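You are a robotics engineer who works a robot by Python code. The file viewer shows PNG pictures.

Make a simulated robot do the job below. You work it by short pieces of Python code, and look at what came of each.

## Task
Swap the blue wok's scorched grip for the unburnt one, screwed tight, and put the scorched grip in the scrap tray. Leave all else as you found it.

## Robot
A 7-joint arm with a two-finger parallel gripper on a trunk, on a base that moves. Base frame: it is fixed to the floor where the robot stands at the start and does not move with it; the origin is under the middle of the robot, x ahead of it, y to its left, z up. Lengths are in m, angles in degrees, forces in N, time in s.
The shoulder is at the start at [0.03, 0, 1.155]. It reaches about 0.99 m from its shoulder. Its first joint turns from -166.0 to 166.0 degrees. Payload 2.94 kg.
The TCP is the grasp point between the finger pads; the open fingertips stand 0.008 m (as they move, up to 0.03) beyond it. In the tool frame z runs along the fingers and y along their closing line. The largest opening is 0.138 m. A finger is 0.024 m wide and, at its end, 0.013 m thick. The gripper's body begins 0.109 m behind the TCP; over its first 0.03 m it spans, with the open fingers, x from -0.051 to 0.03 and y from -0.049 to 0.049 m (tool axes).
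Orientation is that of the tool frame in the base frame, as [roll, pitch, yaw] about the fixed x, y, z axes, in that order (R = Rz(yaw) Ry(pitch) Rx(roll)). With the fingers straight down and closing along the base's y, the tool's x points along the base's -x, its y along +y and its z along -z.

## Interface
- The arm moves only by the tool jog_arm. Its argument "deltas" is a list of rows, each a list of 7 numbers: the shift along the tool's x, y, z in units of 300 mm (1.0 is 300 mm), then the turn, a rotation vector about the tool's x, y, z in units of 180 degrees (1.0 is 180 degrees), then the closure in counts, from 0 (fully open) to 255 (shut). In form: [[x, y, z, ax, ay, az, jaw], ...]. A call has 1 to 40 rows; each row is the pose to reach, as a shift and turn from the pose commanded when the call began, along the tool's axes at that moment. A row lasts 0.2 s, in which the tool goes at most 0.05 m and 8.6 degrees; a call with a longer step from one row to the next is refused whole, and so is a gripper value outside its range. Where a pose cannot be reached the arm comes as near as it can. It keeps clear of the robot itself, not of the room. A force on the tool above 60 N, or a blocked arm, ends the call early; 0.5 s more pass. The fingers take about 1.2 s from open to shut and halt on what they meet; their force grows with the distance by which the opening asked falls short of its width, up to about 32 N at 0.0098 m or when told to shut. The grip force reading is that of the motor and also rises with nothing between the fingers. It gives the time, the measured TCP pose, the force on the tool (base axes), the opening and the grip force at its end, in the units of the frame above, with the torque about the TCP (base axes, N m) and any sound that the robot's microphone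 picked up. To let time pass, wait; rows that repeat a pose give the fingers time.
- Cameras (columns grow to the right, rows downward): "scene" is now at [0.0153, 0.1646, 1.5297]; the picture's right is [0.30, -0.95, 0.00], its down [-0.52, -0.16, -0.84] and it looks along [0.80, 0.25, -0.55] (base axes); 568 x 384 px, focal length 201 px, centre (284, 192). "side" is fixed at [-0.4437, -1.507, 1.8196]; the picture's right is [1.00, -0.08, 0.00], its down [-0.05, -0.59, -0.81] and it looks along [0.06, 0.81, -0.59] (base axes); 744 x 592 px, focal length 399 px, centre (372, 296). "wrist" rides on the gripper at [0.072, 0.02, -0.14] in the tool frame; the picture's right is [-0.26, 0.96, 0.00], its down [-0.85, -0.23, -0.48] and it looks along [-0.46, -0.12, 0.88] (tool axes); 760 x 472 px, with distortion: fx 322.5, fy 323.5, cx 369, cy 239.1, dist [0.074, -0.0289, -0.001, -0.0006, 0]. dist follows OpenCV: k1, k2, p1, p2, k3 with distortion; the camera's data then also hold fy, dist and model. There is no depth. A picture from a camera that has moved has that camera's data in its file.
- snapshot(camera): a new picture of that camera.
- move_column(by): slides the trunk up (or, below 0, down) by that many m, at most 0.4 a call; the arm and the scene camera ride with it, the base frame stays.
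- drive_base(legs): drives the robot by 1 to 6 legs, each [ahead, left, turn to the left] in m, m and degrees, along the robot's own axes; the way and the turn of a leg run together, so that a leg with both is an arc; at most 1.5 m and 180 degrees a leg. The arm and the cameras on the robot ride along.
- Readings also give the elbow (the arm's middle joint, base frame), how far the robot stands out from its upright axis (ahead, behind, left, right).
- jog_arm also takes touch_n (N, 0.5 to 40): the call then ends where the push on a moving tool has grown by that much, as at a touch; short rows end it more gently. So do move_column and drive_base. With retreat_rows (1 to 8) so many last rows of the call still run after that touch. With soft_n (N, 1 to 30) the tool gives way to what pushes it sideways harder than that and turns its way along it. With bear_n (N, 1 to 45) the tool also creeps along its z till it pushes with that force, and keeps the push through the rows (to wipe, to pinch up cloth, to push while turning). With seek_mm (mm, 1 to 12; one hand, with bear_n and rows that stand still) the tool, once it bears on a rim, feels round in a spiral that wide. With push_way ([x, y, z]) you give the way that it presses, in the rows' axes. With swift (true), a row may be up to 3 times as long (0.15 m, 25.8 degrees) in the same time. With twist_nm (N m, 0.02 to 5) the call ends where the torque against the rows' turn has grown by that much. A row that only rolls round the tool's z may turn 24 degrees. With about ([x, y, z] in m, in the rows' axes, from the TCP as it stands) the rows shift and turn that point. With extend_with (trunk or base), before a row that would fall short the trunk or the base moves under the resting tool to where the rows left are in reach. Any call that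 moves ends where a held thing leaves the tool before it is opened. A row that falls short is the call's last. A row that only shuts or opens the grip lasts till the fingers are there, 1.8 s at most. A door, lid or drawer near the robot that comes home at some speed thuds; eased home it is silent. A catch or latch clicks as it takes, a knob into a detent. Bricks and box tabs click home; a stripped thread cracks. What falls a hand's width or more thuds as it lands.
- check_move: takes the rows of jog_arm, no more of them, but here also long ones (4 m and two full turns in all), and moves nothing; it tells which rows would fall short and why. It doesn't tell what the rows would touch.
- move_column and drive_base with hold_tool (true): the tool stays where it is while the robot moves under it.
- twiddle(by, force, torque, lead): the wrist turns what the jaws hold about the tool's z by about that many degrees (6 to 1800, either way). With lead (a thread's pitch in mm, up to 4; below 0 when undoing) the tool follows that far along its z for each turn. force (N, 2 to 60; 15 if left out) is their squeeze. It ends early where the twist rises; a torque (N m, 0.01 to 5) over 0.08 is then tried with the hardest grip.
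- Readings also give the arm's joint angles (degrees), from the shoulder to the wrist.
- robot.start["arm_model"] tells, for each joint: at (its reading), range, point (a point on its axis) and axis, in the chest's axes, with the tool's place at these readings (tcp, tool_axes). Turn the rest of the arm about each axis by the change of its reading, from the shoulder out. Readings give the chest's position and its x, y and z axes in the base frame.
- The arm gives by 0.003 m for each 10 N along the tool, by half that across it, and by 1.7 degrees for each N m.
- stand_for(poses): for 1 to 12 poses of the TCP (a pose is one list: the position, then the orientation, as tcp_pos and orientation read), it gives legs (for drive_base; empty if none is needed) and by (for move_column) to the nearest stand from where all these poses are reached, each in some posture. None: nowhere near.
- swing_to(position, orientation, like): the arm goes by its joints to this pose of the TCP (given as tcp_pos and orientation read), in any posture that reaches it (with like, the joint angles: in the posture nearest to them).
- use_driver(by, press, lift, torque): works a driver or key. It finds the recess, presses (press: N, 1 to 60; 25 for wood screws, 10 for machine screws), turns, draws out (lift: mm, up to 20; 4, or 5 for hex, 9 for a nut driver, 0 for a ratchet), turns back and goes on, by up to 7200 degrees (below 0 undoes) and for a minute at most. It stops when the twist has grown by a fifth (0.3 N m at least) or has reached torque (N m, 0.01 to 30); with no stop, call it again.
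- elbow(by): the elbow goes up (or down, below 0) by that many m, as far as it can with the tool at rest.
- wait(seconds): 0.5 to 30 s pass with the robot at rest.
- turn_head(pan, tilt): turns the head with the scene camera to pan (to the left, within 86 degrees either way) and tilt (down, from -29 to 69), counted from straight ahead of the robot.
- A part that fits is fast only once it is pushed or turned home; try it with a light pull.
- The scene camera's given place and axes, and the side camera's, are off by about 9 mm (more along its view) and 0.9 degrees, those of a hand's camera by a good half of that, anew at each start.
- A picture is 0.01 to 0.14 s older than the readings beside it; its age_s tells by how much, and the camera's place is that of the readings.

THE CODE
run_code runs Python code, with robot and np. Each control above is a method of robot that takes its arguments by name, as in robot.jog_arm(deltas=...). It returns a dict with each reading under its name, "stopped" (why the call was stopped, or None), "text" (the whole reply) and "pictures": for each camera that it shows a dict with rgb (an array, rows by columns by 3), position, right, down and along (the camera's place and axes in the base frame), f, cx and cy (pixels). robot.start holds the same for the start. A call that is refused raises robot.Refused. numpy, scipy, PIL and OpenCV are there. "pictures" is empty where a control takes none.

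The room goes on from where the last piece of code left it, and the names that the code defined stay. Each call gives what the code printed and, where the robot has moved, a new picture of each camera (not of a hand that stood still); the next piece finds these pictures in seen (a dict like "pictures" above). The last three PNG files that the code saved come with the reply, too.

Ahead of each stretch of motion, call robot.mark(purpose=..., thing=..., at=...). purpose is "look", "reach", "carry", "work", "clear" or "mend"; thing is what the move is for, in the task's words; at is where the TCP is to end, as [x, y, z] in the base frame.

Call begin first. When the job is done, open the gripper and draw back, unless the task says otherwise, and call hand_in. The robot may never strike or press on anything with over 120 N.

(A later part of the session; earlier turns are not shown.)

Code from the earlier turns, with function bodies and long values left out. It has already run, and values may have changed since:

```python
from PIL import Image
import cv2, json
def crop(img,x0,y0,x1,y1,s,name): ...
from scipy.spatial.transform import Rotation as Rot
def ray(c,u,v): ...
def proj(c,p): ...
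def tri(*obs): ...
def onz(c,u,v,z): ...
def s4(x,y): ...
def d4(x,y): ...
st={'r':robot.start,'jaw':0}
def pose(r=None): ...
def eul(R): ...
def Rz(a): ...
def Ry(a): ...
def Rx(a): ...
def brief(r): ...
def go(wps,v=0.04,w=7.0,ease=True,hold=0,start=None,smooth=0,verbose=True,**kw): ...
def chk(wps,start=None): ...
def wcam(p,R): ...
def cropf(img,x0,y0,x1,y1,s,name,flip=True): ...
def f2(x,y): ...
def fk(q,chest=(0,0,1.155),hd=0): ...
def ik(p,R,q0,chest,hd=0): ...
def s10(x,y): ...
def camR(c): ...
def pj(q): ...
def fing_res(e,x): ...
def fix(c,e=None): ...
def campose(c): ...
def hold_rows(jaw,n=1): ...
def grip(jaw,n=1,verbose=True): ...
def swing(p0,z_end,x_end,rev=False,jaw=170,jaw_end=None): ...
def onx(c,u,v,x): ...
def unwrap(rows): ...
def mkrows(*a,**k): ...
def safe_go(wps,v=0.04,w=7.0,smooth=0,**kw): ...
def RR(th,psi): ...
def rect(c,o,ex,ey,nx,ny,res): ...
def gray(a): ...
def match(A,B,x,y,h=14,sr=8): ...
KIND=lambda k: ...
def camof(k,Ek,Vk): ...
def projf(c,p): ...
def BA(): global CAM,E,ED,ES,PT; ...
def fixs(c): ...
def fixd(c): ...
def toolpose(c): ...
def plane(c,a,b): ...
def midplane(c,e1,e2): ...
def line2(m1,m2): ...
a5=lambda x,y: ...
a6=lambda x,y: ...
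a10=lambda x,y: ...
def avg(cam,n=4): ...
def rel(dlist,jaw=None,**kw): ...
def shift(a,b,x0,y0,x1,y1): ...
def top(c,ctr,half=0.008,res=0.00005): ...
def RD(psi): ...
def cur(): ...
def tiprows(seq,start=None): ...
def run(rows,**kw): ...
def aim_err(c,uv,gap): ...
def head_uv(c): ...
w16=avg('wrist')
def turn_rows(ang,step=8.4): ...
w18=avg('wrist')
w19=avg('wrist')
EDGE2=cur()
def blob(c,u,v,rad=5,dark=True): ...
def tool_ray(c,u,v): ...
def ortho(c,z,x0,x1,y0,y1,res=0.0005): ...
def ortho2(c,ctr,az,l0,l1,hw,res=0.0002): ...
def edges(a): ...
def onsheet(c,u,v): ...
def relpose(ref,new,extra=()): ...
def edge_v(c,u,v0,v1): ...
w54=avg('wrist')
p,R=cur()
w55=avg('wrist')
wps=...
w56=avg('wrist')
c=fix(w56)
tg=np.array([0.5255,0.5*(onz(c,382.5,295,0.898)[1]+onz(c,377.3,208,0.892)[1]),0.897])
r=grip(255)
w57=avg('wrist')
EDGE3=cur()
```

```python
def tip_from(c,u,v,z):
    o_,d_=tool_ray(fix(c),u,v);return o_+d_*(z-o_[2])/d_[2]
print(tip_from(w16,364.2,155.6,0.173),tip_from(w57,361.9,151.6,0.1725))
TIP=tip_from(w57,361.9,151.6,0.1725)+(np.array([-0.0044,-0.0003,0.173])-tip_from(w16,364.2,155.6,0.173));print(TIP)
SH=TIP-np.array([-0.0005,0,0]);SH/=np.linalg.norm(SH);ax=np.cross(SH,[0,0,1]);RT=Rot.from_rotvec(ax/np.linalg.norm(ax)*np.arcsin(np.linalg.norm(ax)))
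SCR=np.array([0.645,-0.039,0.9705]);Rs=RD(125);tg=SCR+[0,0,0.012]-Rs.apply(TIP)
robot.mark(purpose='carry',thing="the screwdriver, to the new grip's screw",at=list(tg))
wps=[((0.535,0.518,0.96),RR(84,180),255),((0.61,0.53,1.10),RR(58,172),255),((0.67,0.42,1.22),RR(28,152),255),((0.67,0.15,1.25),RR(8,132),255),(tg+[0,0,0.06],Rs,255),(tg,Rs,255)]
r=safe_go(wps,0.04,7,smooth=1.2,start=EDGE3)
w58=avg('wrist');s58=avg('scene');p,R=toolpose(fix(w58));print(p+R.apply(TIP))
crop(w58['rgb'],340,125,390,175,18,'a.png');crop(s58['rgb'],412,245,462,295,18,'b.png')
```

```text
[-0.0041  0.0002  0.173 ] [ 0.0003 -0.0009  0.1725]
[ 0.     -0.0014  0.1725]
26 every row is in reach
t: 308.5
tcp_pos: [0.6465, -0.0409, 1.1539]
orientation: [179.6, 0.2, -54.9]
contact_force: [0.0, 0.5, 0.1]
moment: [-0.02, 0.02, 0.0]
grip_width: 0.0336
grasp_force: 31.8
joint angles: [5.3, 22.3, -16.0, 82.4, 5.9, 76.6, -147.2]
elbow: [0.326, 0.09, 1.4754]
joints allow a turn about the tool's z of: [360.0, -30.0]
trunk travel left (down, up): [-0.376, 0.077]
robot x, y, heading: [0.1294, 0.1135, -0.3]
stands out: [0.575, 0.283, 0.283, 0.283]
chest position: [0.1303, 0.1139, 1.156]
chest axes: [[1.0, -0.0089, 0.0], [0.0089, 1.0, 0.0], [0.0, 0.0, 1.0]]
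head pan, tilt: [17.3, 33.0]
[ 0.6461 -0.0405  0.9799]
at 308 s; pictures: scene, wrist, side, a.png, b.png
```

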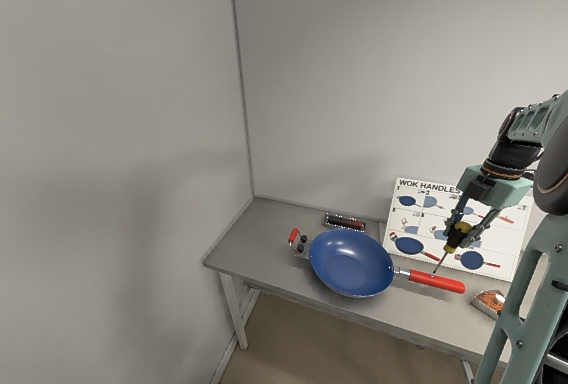

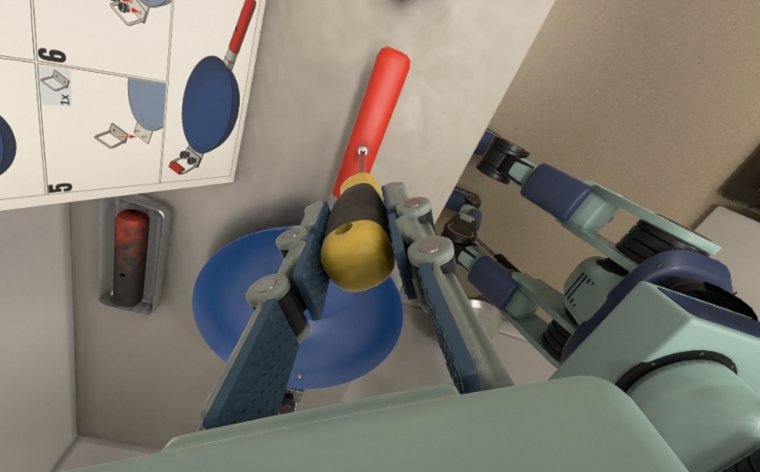

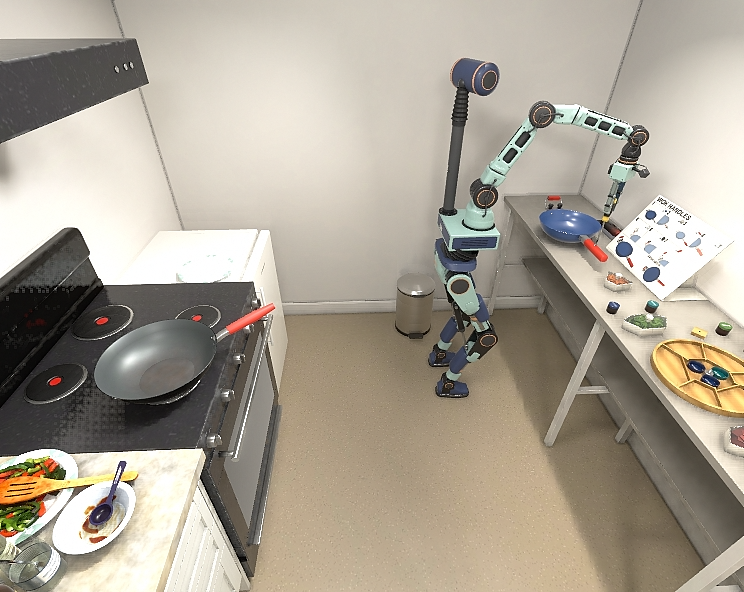

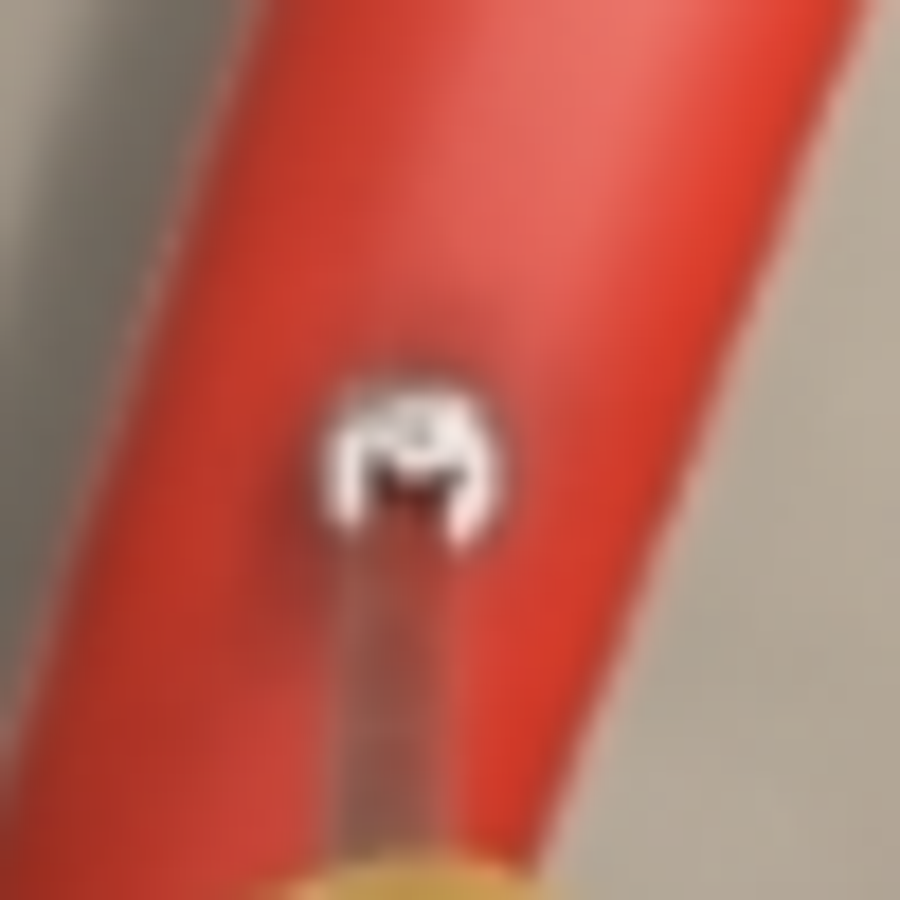

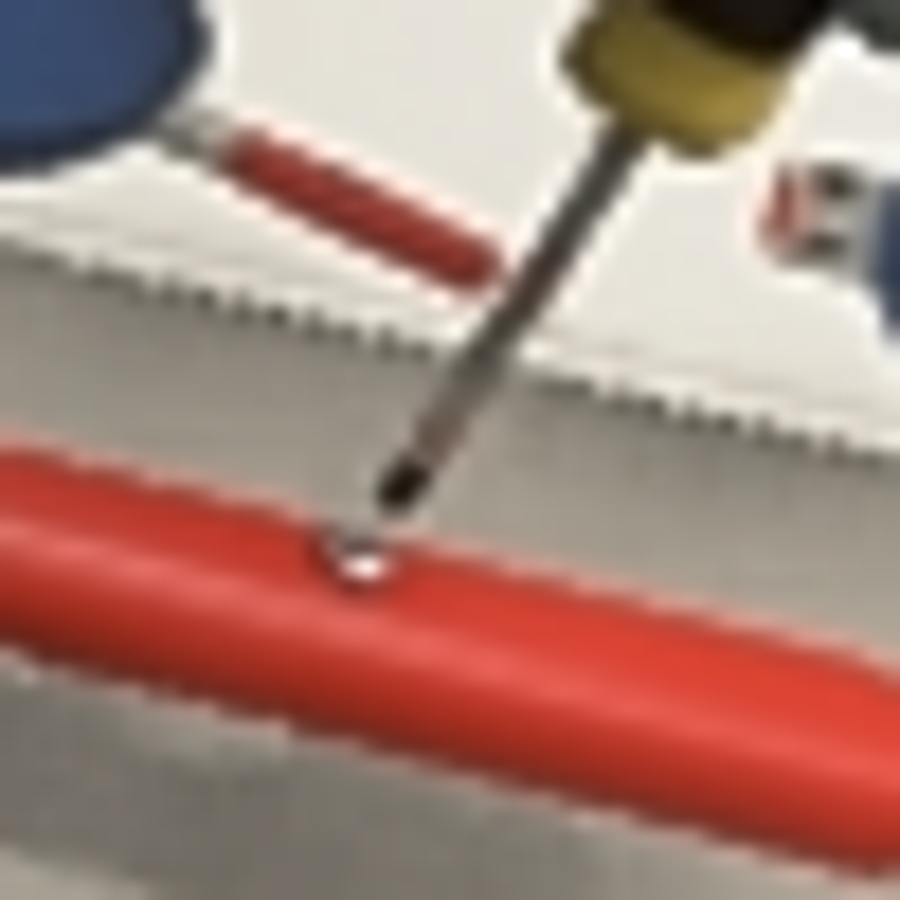

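```python
d,t,h=aim_err(w58,(362.9,151.2),0.0095);print(d,h)
robot.mark(purpose='work',thing='screw the new grip tight',at=[0.6455,-0.0395,1.139])
r=rel([(d[0],d[1],-z) for z in (0.003,0.006,0.008,0.0095,0.011,0.012)],touch_n=2.5);brief(r)
w59=avg('wrist');p,R=toolpose(fix(w59));print('tip',p+R.apply(TIP))
r=run(turn_rows(280),bear_n=3.3,twist_nm=0.15);print(r['text'])
w60=avg('wrist');s60=avg('scene');p,R=toolpose(fix(w60));print('tip',p+R.apply(TIP))
Image.fromarray(np.hstack([cv2.resize(c_['rgb'][135:170,345:380],None,fx=18,fy=18,interpolation=cv2.INTER_CUBIC) for c_ in (w59,w60)])).save('a.png')
print('helper',shift(s58,s60,286,226,310,256),'sheet',shift(s58,s60,394,178,425,200))
```

```text
[-0.0017  0.0009 -0.0095] [ 0.6444 -0.0395  0.9704]
{'t': 310.0, 'stopped': None, 'tcp_pos': [0.645, -0.0396, 1.1437], 'orientation': [179.7, 0.2, -54.9], 'contact_force': [-0.3, 0.8, 1.9], 'moment': [0.04, -0.1, -0.02], 'grip_width': 0.0336, 'grasp_force': 32.2, 'joint angles': [5.3, 22.3, -15.9, 84.2, 5.9, 74.8, -147.2], 'robot x, y, heading': [0.1295, 0.1135, -0.3], 'chest position': [0.1303, 0.114, 1.1561]}
tip [ 0.6456 -0.0396  0.9699]
t: 317.4
tcp_pos: [0.6469, -0.0381, 1.1412]
orientation: [179.5, 0.2, 24.9]
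contact_force: [0.8, 0.7, 0.7]
moment: [-0.01, -0.17, 0.03]
grip_width: 0.0336
grasp_force: 31.8
joint angles: [-25.5, 34.1, -64.0, 85.1, 30.5, 79.7, 114.8]
elbow: [0.3675, 0.1775, 1.4457]
joints allow a turn about the tool's z of: [80.0, -310.0]
trunk travel left (down, up): [-0.376, 0.077]
robot x, y, heading: [0.1295, 0.1135, -0.3]
stands out: [0.612, 0.283, 0.283, 0.283]
chest position: [0.1306, 0.114, 1.156]
chest axes: [[1.0, -0.0088, -0.0002], [0.0088, 1.0, -0.0001], [0.0003, 0.0001, 1.0]]
head pan, tilt: [17.3, 33.0]
tip [ 0.6447 -0.0379  0.9687]
Traceback (most recent call last):
  File "code75", line 9, in <module>
    print('helper',shift(s58,s60,286,226,310,256),'sheet',shift(s58,s60,394,178,425,200))
                                                          ~~~~~^^^^^^^^^^^^^^^^^^^^^^^^^
  File "code33", line 6, in shift
    cc,M=cv2.findTransformECC(A[y0:y1,x0:x1].copy(),B,M,cv2.MOTION_TRANSLATION,(3,100,1e-5),None,3);return (M[:,2]-[x0,y0]).round(2)
         ~~~~~~~~~~~~~~~~~~~~^^^^^^^^^^^^^^^^^^^^^^^^^^^^^^^^^^^^^^^^^^^^^^^^^^^^^^^^^^^^^^^^^^^^^^
cv2.error: OpenCV(4.12.0) /io/opencv/modules/video/src/ecc.cpp:589: error: (-7:Iterations do not converge) The algorithm stopped before its convergence. The correlation is going to be minimized. Images may be uncorrelated or non-overlapped in function 'findTransformECC'
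at 317 s; pictures: scene, wrist, side, a.png
```

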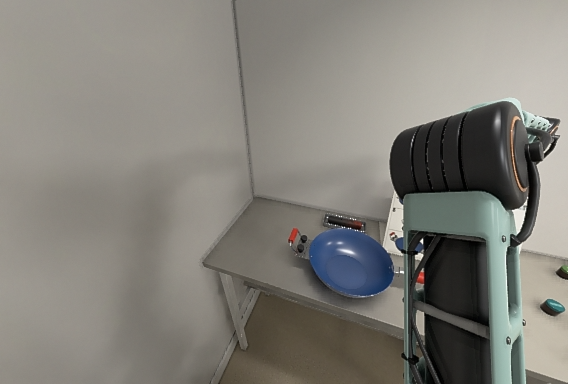

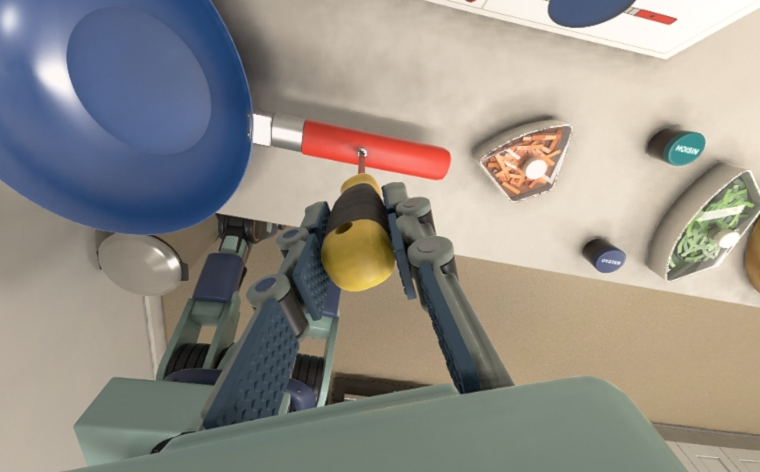

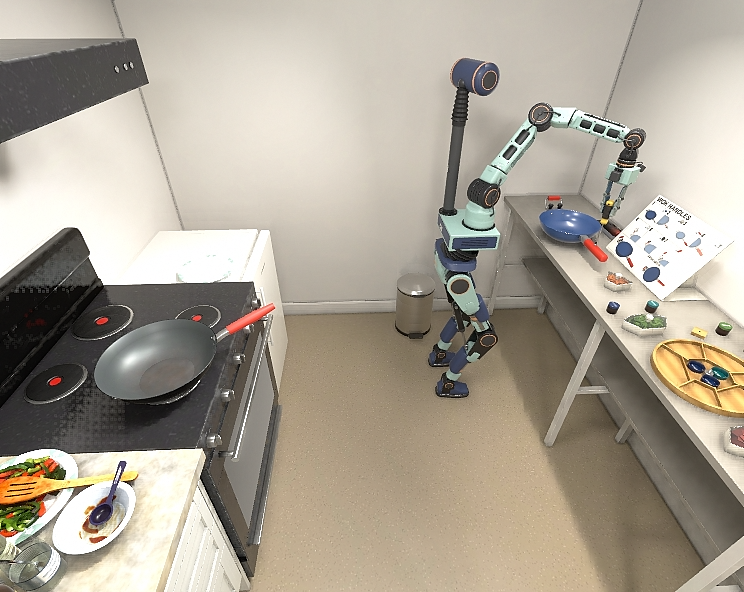

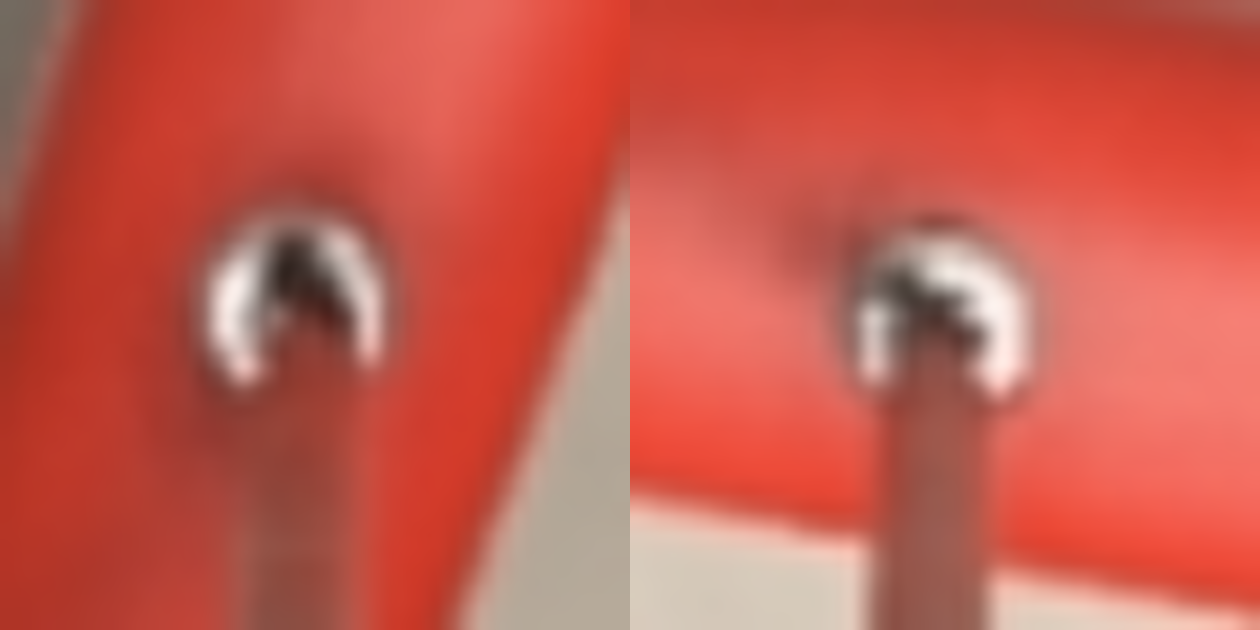

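```python
def head_center(c):
    # ring fit on the bright head against the red grip (blue+green channel), ignoring the shaft's side
    a=c['rgb'].astype(np.float32)[...,2];best=None
    ang=np.radians(np.r_[np.arange(-215,36,10)])
    for u in np.arange(358,367,0.1):
        for v in np.arange(147,157,0.1):
            def ring(r_): return cv2.remap(a,(u-.5+r_*np.cos(ang)).astype(np.float32)[None],(v-.5+r_*np.sin(ang)*0.97).astype(np.float32)[None],cv2.INTER_LINEAR).mean()
            s_=ring(4.0)-ring(5.8)
            if best is None or s_>best[0]:best=(s_,u,v)
    return best[1:]
print(head_center(w58),head_center(w59),head_center(w60))
def windback(ang=270,lift=0.006):
    p,R=cur();t=p+R.apply(TIP);up=np.array([0,0,lift])
    e=np.array([0.3,0.7]+[1]*12+[0.7,0.3]);e=np.cumsum(e)/e.sum()
    seq=[(t+up*0.5,R),(t+up,R)]+[(t+up,Rz(ang*a)*R) for a in e]
    r=run(tiprows(seq,(p,R)),swift=True);brief(r)
def seat(gap,depth):
    w=avg('wrist');uv=head_center(w);d,t,h=aim_err(w,uv,gap);print('head',uv,'shift',d,'tip',t)
    assert np.hypot(d[0],d[1])<0.004
    r=rel([(d[0],d[1],-z) for z in (depth*0.4,depth*0.75,depth)],touch_n=2.5);brief(r);return w
windback();wa=seat(0.004,0.006)
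r=run(turn_rows(270),bear_n=3.3,twist_nm=0.15);print(r['text'])
w61=avg('wrist');p,R=toolpose(fix(w61));print('tip',p+R.apply(TIP))
Image.fromarray(np.hstack([cv2.resize(c_['rgb'][135:170,345:380],None,fx=18,fy=18,interpolation=cv2.INTER_CUBIC) for c_ in (wa,w61)])).save('a.png')
```

```text
(np.float64(362.8000000000011), np.float64(151.39999999999975)) (np.float64(361.5000000000008), np.float64(151.79999999999973)) (np.float64(362.20000000000095), np.float64(153.19999999999965))
{'t': 321.3, 'stopped': None, 'tcp_pos': [0.646, -0.0394, 1.1455], 'orientation': [179.9, 0.5, -64.8], 'contact_force': [-0.2, -0.3, -1.0], 'moment': [-0.01, -0.01, 0.0], 'grip_width': 0.0336, 'grasp_force': 31.6, 'joint angles': [9.6, 21.8, -10.4, 84.0, 4.2, 75.1, -136.0], 'robot x, y, heading': [0.1295, 0.1135, -0.3], 'chest position': [0.1306, 0.1139, 1.1565]}
head (np.float64(361.30000000000075), np.float64(149.99999999999983)) shift [ 0.0004 -0.0009 -0.004 ] tip [ 0.6444 -0.0386  0.9729]
{'t': 322.1, 'stopped': None, 'tcp_pos': [0.6444, -0.0395, 1.1415], 'orientation': [179.9, 0.3, -65.1], 'contact_force': [0.6, 0.1, -0.6], 'moment': [-0.03, -0.07, -0.02], 'grip_width': 0.0336, 'grasp_force': 31.7, 'joint angles': [9.6, 21.9, -10.4, 84.6, 4.2, 74.2, -136.0], 'robot x, y, heading': [0.1295, 0.1135, -0.3], 'chest position': [0.1304, 0.1139, 1.1565]}
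t: 329.3
tcp_pos: [0.6441, -0.039, 1.1396]
orientation: [-180.0, -0.2, 24.8]
contact_force: [-0.7, 0.3, 3.5]
moment: [0.07, 0.03, 0.02]
grip_width: 0.0336
grasp_force: 31.6
joint angles: [-21.2, 30.6, -56.2, 85.3, 25.9, 77.7, 118.0]
elbow: [0.3598, 0.1599, 1.4568]
joints allow a turn about the tool's z of: [80.0, -310.0]
trunk travel left (down, up): [-0.376, 0.077]
robot x, y, heading: [0.1295, 0.1135, -0.3]
stands out: [0.61, 0.283, 0.283, 0.283]
chest position: [0.1302, 0.1139, 1.1565]
chest axes: [[1.0, -0.0089, 0.0002], [0.0089, 1.0, 0.0001], [-0.0002, -0.0001, 1.0]]
head pan, tilt: [17.3, 33.0]
tip [ 0.6445 -0.0375  0.9674]
at 329 s; pictures: scene, wrist, side, a.png
```

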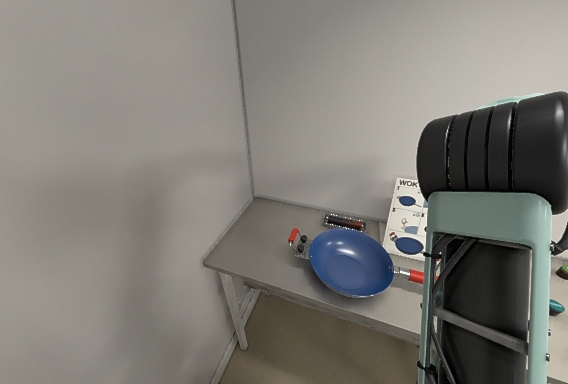

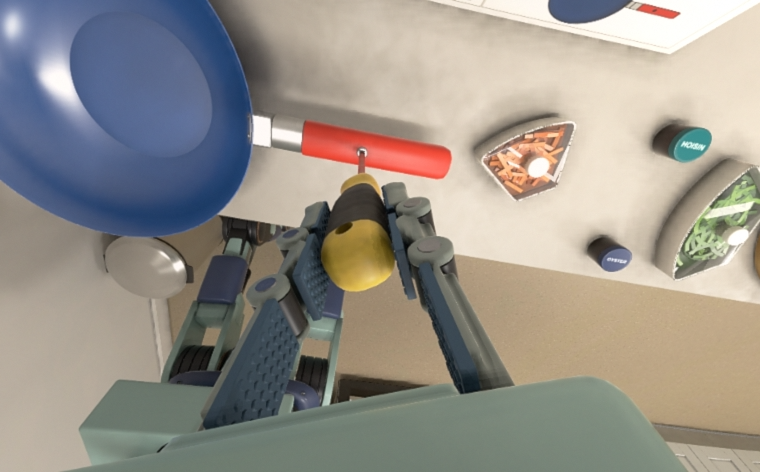

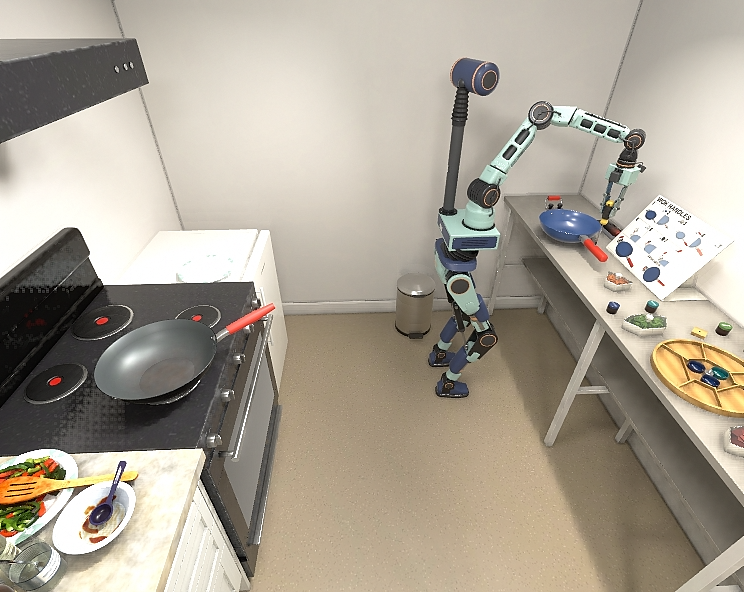

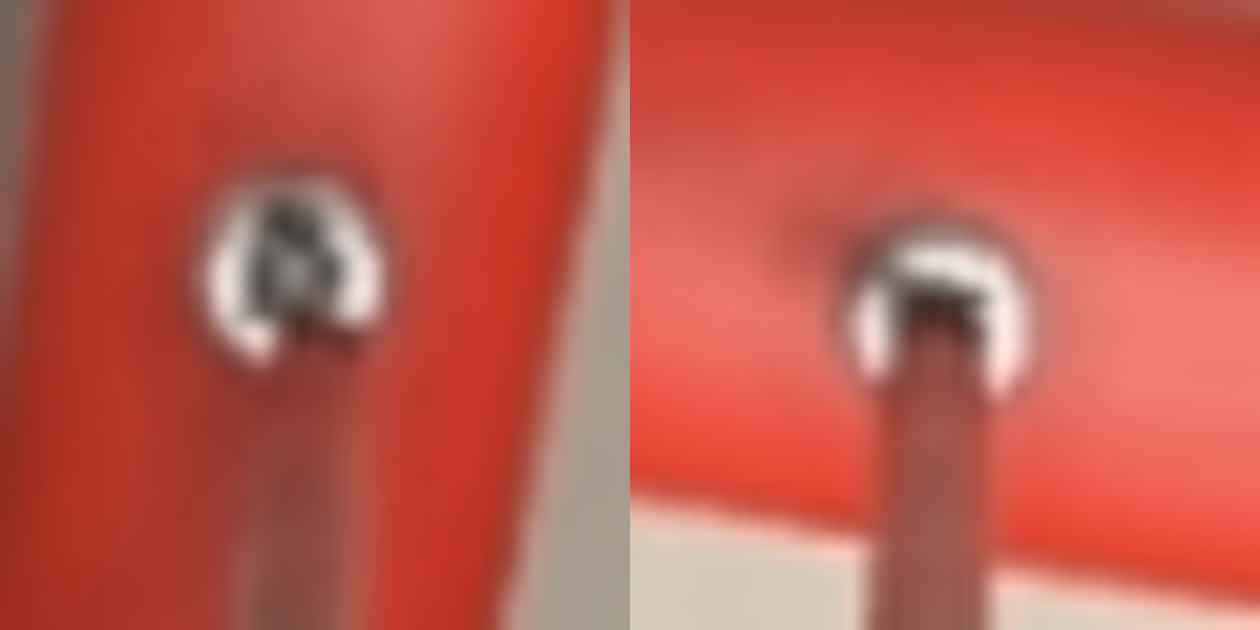

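```python
windback();wa=seat(0.003,0.0065)
r=run(turn_rows(270,7.0),bear_n=3.3,twist_nm=0.12);print(r['text'])
w62=avg('wrist');p,R=toolpose(fix(w62));print('tip',p+R.apply(TIP))
Image.fromarray(np.hstack([cv2.resize(c_['rgb'][135:170,345:380],None,fx=18,fy=18,interpolation=cv2.INTER_CUBIC) for c_ in (wa,w62)])).save('a.png')
```

```text
{'t': 333.4, 'stopped': None, 'tcp_pos': [0.6438, -0.039, 1.1459], 'orientation': [-180.0, -0.5, -65.0], 'contact_force': [-0.6, -0.1, -1.0], 'moment': [0.02, 0.0, -0.01], 'grip_width': 0.0336, 'grasp_force': 31.6, 'joint angles': [13.3, 20.7, -4.7, 85.2, 1.3, 73.8, -133.6], 'robot x, y, heading': [0.1295, 0.1135, -0.3], 'chest position': [0.1305, 0.114, 1.1562]}
head (np.float64(360.7000000000006), np.float64(151.19999999999976)) shift [ 0.0009  0.     -0.003 ] tip [ 0.6448 -0.0407  0.9733]
{'t': 334.2, 'stopped': None, 'tcp_pos': [0.6454, -0.0389, 1.1408], 'orientation': [179.9, -0.3, -65.2], 'contact_force': [-0.6, -0.3, 1.7], 'moment': [0.04, 0.02, 0.05], 'grip_width': 0.0336, 'grasp_force': 32.0, 'joint angles': [13.3, 21.1, -4.7, 85.5, 1.4, 73.2, -133.4], 'robot x, y, heading': [0.1295, 0.1135, -0.3], 'chest position': [0.1302, 0.114, 1.1562]}
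t: 342.6
tcp_pos: [0.6448, -0.0382, 1.1401]
orientation: [179.0, -0.5, 25.1]
contact_force: [-0.2, -0.8, 0.5]
moment: [-0.04, -0.06, 0.07]
grip_width: 0.0336
grasp_force: 31.7
joint angles: [-18.5, 27.1, -49.3, 86.7, 20.7, 74.7, 121.5]
elbow: [0.3388, 0.1437, 1.4657]
joints allow a turn about the tool's z of: [80.0, -310.0]
trunk travel left (down, up): [-0.376, 0.077]
robot x, y, heading: [0.1295, 0.1135, -0.3]
stands out: [0.607, 0.283, 0.283, 0.283]
chest position: [0.1304, 0.114, 1.1562]
chest axes: [[1.0, -0.0089, 0.0], [0.0089, 1.0, -0.0001], [0.0, 0.0001, 1.0]]
head pan, tilt: [17.3, 33.0]
tip [ 0.6457 -0.0388  0.9664]
at 343 s; pictures: scene, wrist, side, a.png
```

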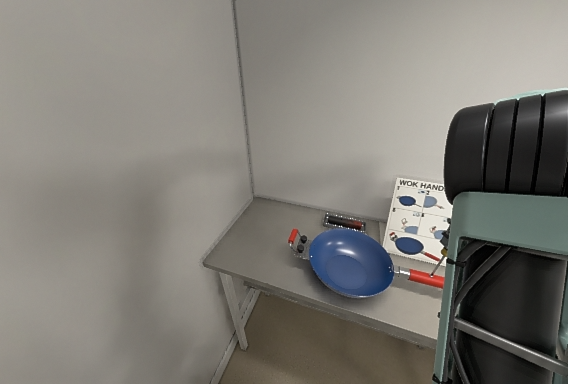

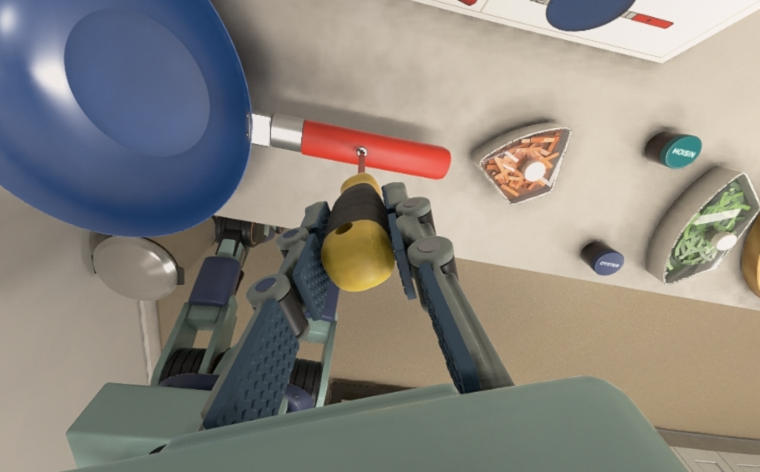

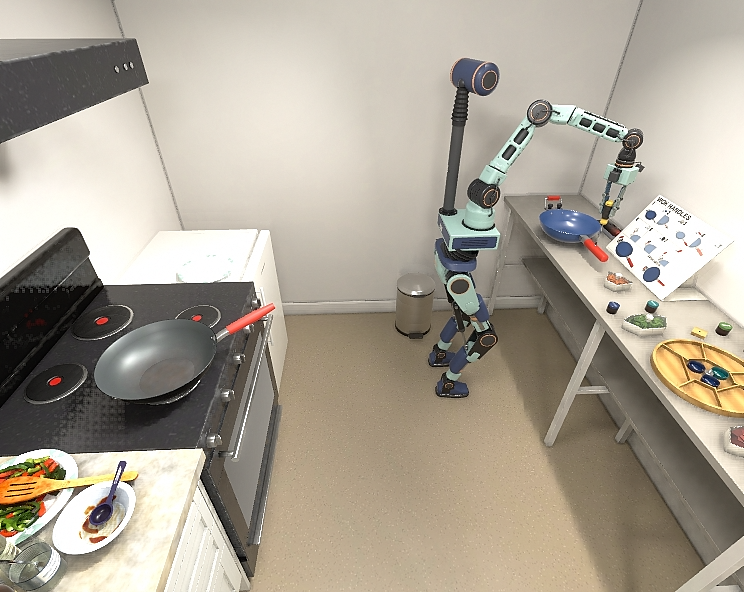

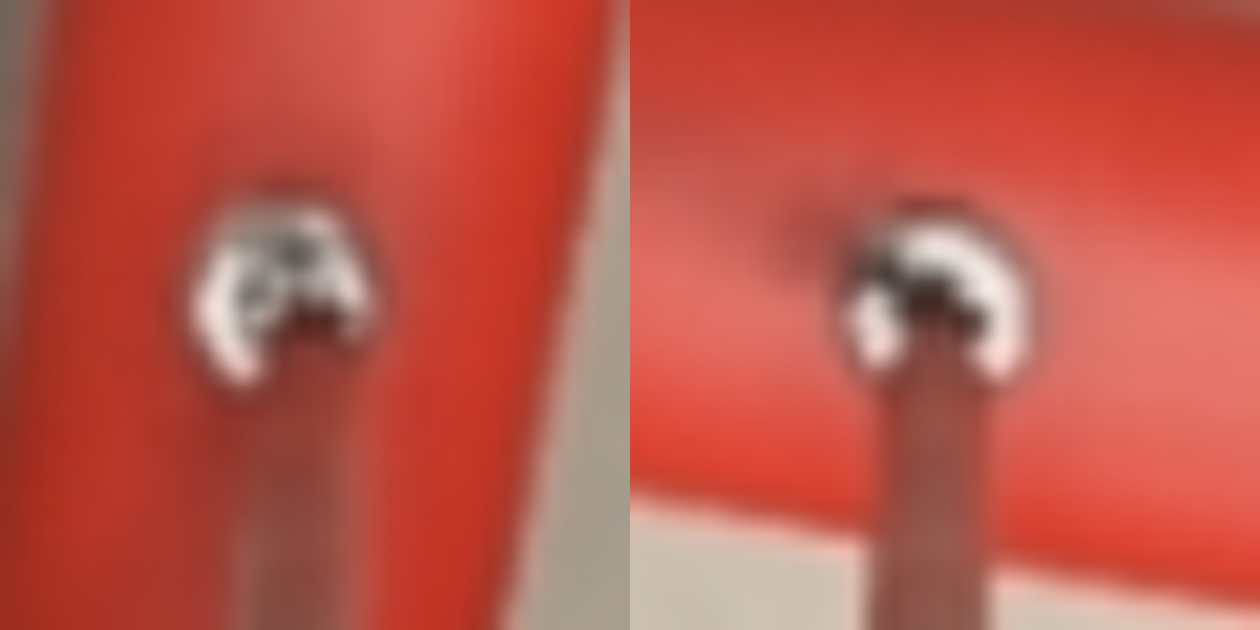

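```python
def meanF(n=12):
    rs=[robot.snapshot(camera='side') for _ in range(n)]
    if 'moment' not in rs[0]: return None
    F=np.array([a['contact_force'] for a in rs]);M=np.array([a['moment'] for a in rs]);return F.mean(0).round(2),M.mean(0).round(3),M.std(0).round(3)
print(meanF())
r=run([[0,0,0.0007/0.3,0,0,0,255.]]*2+[[a[0],a[1],a[2]+0.0007/0.3]+a[3:] for a in turn_rows(40,2.5)],bear_n=3.6,twist_nm=0.2);print(r['text'])
print(meanF())
w63=avg('wrist');p,R=toolpose(fix(w63));print('tip',p+R.apply(TIP))
crop(w63['rgb'],345,135,380,170,18,'a.png')
```

```text
None
t: 346.9
tcp_pos: [0.6448, -0.0384, 1.1399]
orientation: [179.4, -0.3, -14.5]
contact_force: [-1.0, 0.9, 2.9]
moment: [0.19, 0.06, 0.07]
grip_width: 0.0336
grasp_force: 31.4
joint angles: [-22.7, 30.8, -57.4, 85.8, 25.7, 77.2, 157.5]
elbow: [0.3604, 0.163, 1.4562]
joints allow a turn about the tool's z of: [40.0, -350.0]
trunk travel left (down, up): [-0.376, 0.077]
robot x, y, heading: [0.1295, 0.1135, -0.3]
stands out: [0.604, 0.283, 0.283, 0.283]
chest position: [0.1301, 0.1141, 1.1562]
chest axes: [[1.0, -0.0089, 0.0003], [0.0089, 1.0, -0.0002], [-0.0003, 0.0002, 1.0]]
head pan, tilt: [17.3, 33.0]
None
tip [ 0.6454 -0.0385  0.9672]
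at 347 s; pictures: scene, wrist, side, a.png
```

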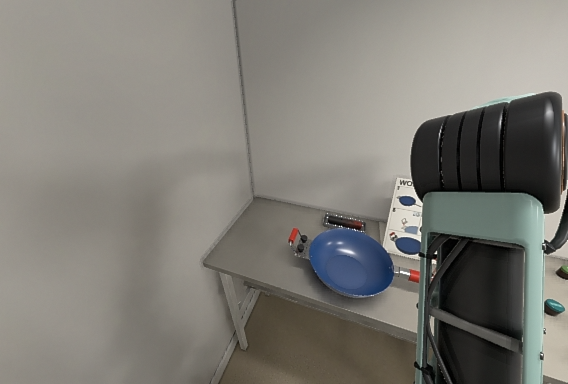

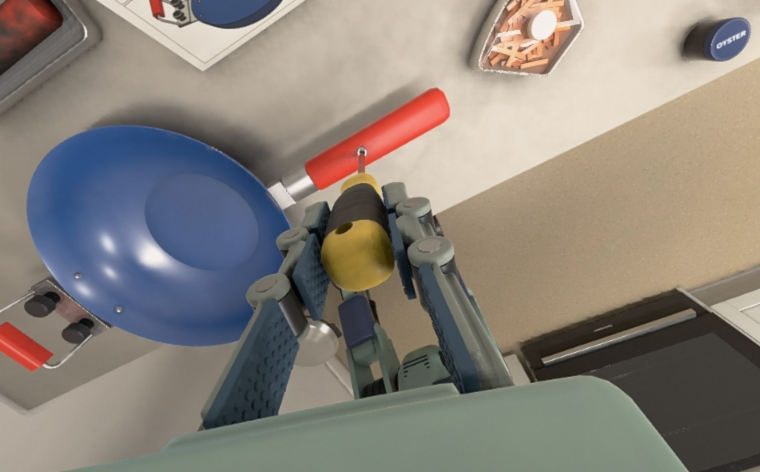

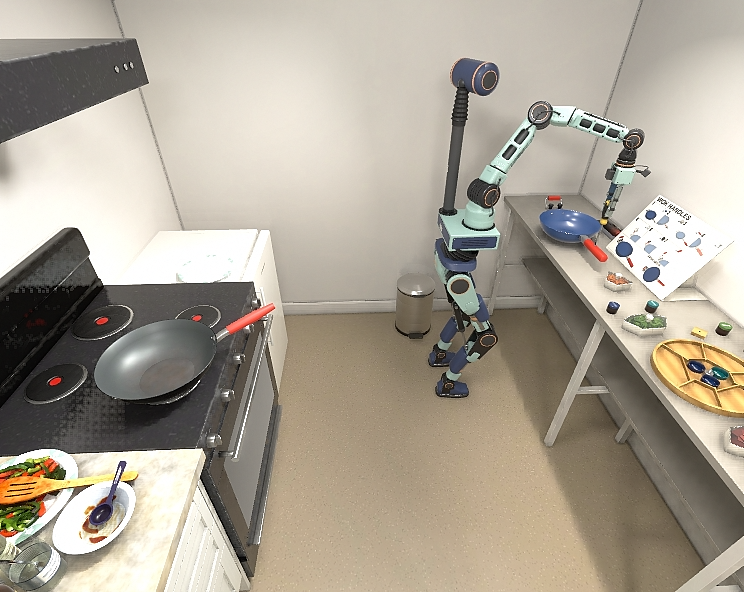

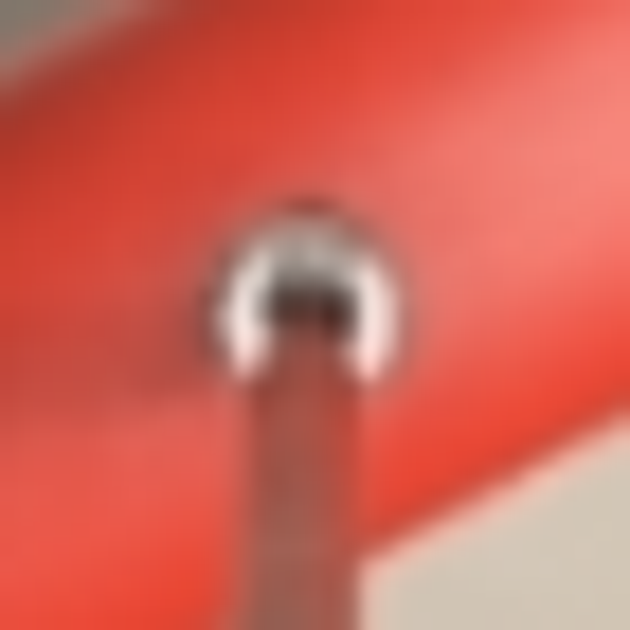

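```python
wprev=wa
windback(270,0.008)
wb=avg('wrist',8);p,R=toolpose(fix(wb));print('tip',p+R.apply(TIP),head_center(wb))
Image.fromarray(np.hstack([cv2.resize(c_['rgb'][138:164,349:375],None,fx=18,fy=18,interpolation=cv2.INTER_LANCZOS4) for c_ in (w58,wprev,wb)])).save('a.png')
sb=avg('scene',8);crop(sb['rgb'],412,250,462,295,18,'b.png')
```

```text
{'t': 350.8, 'stopped': None, 'tcp_pos': [0.6467, -0.0378, 1.1474], 'orientation': [179.4, -0.3, -105.0], 'contact_force': [0.1, -0.7, -1.0], 'moment': [0.01, -0.01, -0.02], 'grip_width': 0.0336, 'grasp_force': 31.9, 'joint angles': [11.8, 21.8, -6.6, 83.8, 2.1, 75.0, -94.1], 'robot x, y, heading': [0.1294, 0.1135, -0.3], 'chest position': [0.1304, 0.1139, 1.1569]}
tip [ 0.6456 -0.0393  0.9729] (np.float64(361.80000000000086), np.float64(150.19999999999982))
at 351 s; pictures: scene, wrist, side, a.png, b.png
```

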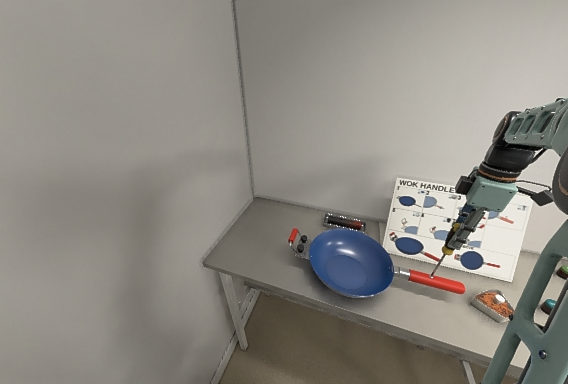

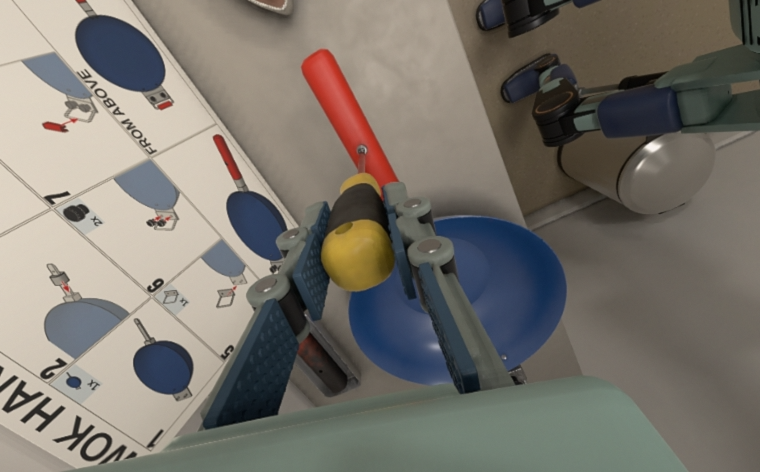

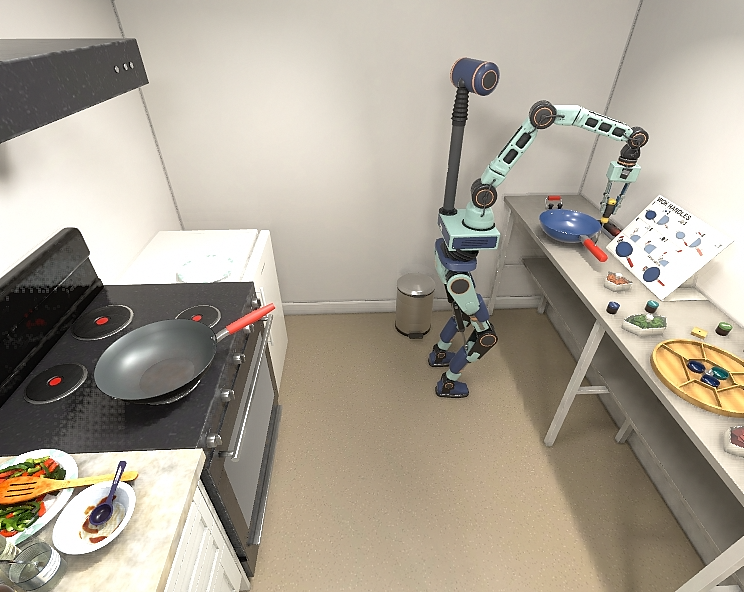

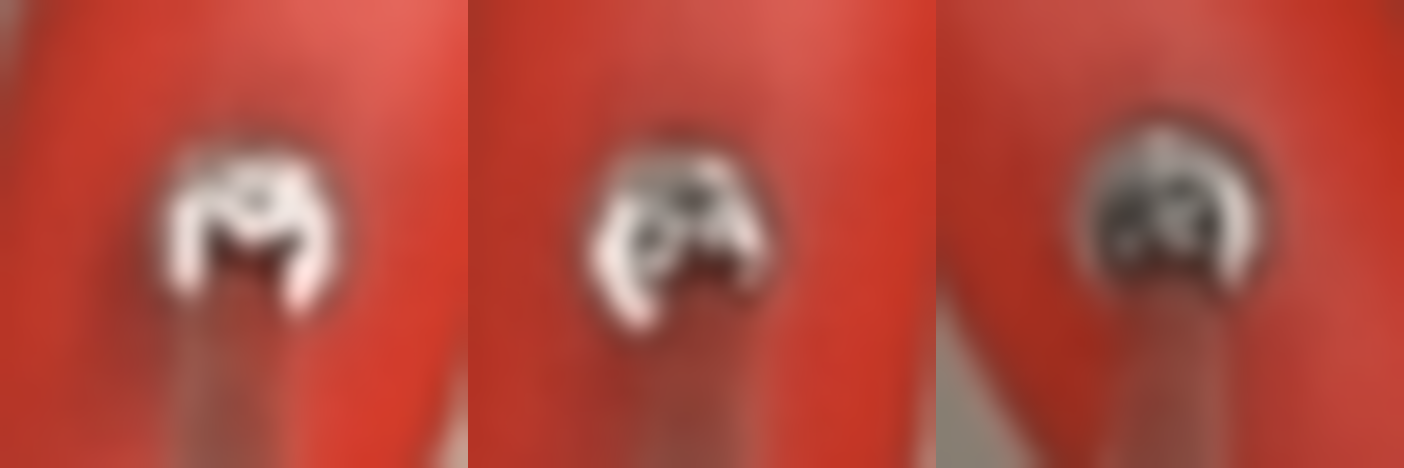

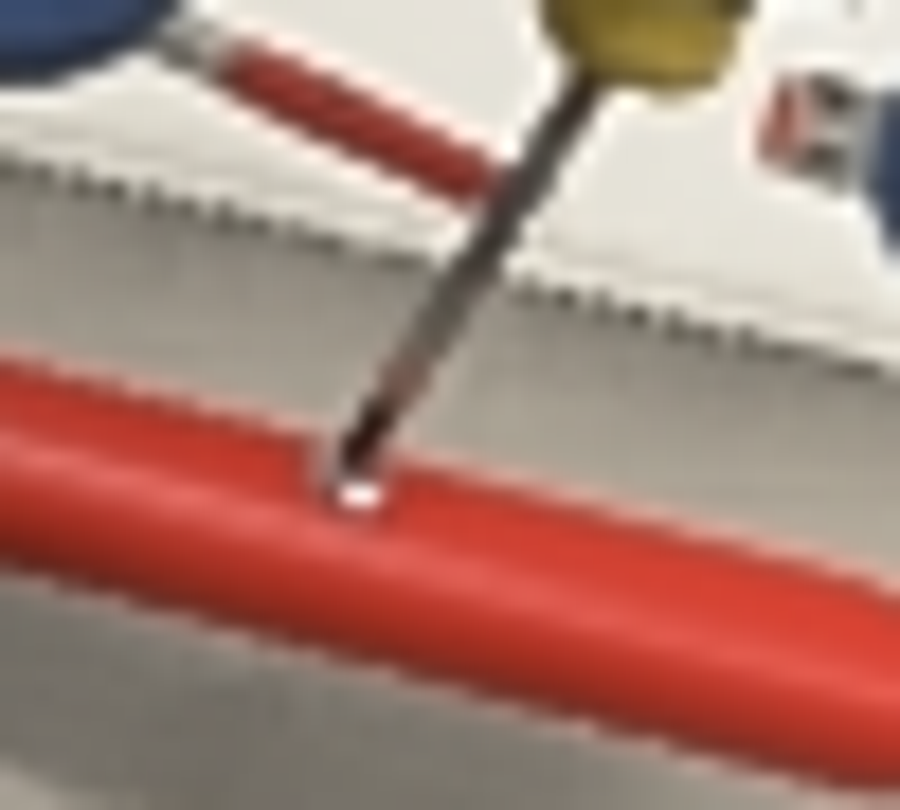

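```python
r=robot.use_driver(by=540,press=4,lift=4);st['r']=r;print(r['text'])
w64=avg('wrist',6);s64=avg('scene',6);p,R=toolpose(fix(w64));print('tip',p+R.apply(TIP),head_center(w64))
crop(w64['rgb'],345,135,380,170,18,'a.png')
print('helper',shift(sb,s64,286,226,310,256))
```

```text
t: 370.6
tcp_pos: [0.6407, -0.0387, 1.1398]
orientation: [-178.4, -0.6, 130.2]
contact_force: [-0.5, 0.3, 0.1]
moment: [0.02, -0.01, 0.01]
grip_width: 0.0336
grasp_force: 32.2
joint angles: [-2.8, 23.4, -26.4, 85.0, 9.2, 75.2, 25.0]
elbow: [0.3322, 0.1053, 1.4744]
trunk travel left (down, up): [-0.377, 0.077]
robot x, y, heading: [0.1295, 0.1135, -0.3]
stands out: [0.571, 0.283, 0.283, 0.283]
chest position: [0.1303, 0.1139, 1.1568]
chest axes: [[1.0, -0.0089, 0.0001], [0.0089, 1.0, 0.0], [-0.0001, 0.0, 1.0]]
head pan, tilt: [17.3, 33.0]
turned: 121.0
stopped: the twist has grown
tip [ 0.6338 -0.042   0.9662] (np.float64(361.9000000000009), np.float64(150.6999999999998))
helper [ 0.91 -2.64]
at 371 s; pictures: scene, wrist, side, a.png
```

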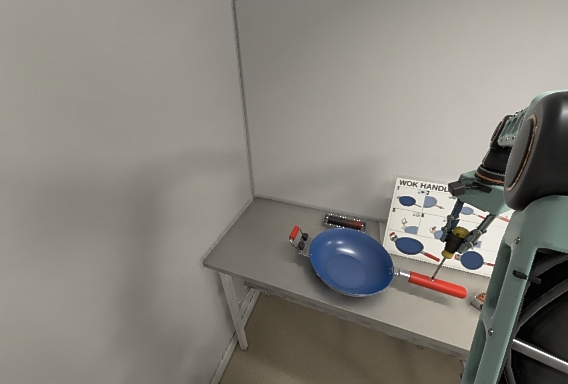

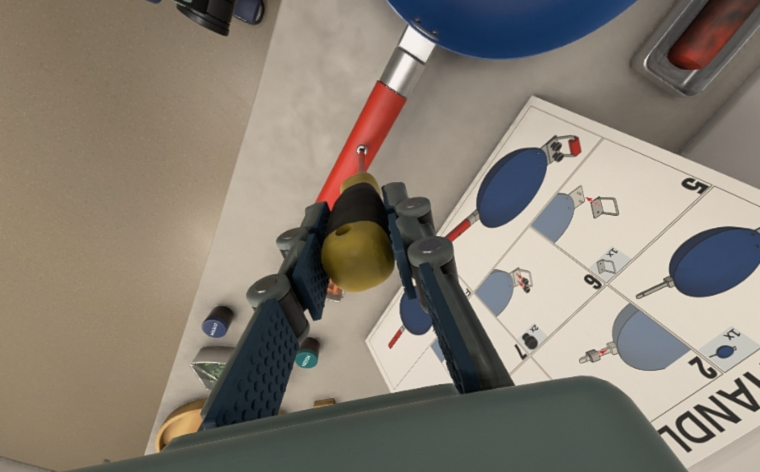

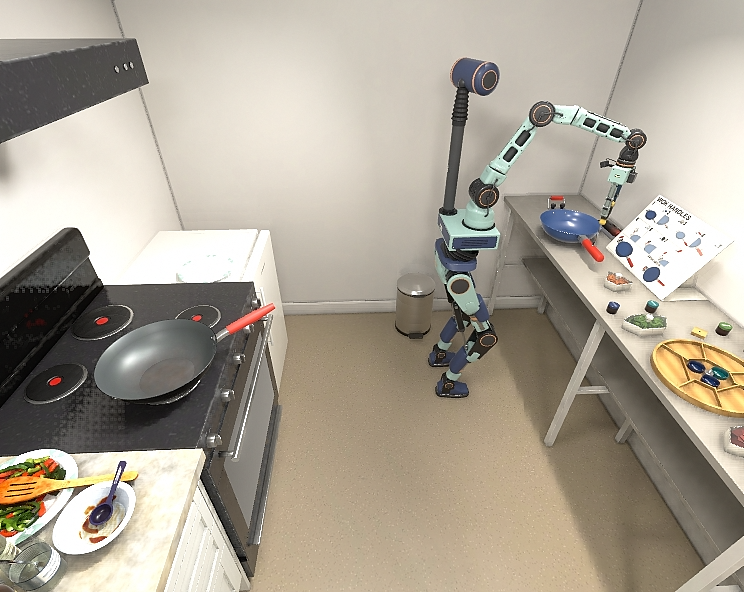

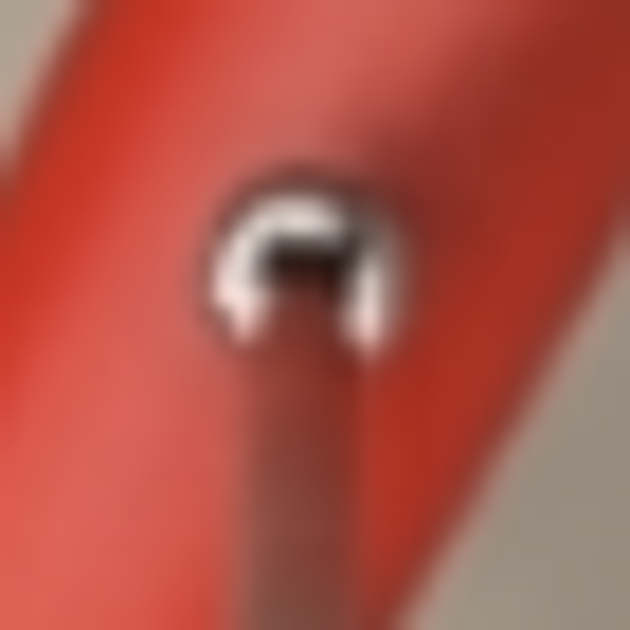

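```python
TIP=TIP+(tip_from(w64,361.9,150.7,0.1705)-tip_from(w63,*head_center(w63),0.1705))*[1,1,0];print(TIP)
SH=TIP-np.array([-0.0005,0,0]);SH/=np.linalg.norm(SH);p,R=cur();print('axis',R.apply(SH))
dz=0.0016/0.3
rows=[[0,0,dz*0.6,0,0,0,255.],[0,0,dz,0,0,0,255.]]+[[a[0],a[1],a[2]+dz]+a[3:] for a in turn_rows(24,1.2)]
r=run(rows,twist_nm=0.4);print(r['text'])
w65=avg('wrist',6);s65=avg('scene',6);p,R=toolpose(fix(w65));print('tip',p+R.apply(TIP),head_center(w65))
crop(w65['rgb'],345,135,380,170,18,'a.png')
print('helper',shift(s64,s65,286,224,310,254))
```

```text
[ 0.0017 -0.0012  0.1725]
axis [-0.0394 -0.0067 -0.9992]
t: 372.5
tcp_pos: [0.6397, -0.0391, 1.1389]
orientation: [-178.0, -0.7, 127.4]
contact_force: [0.3, -0.9, 0.2]
moment: [-0.03, 0.05, 0.1]
grip_width: 0.0336
grasp_force: 31.9
joint angles: [-3.1, 23.7, -26.8, 84.6, 9.3, 75.8, 27.9]
elbow: [0.3317, 0.1078, 1.4749]
joints allow a turn about the tool's z of: [180.0, -210.0]
trunk travel left (down, up): [-0.377, 0.077]
robot x, y, heading: [0.1295, 0.1135, -0.3]
stands out: [0.573, 0.283, 0.283, 0.283]
chest position: [0.1302, 0.114, 1.1568]
chest axes: [[1.0, -0.0089, 0.0001], [0.0089, 1.0, -0.0001], [-0.0001, 0.0001, 1.0]]
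head pan, tilt: [17.3, 33.0]
stopped in row 7: the torque grew by the amount asked; the commanded pose is now the measured one
tip [ 0.6312 -0.0395  0.9674] (np.float64(361.80000000000086), np.float64(150.2999999999998))
helper [ 0.11 -0.55]
at 372 s; pictures: scene, wrist, side, a.png
```

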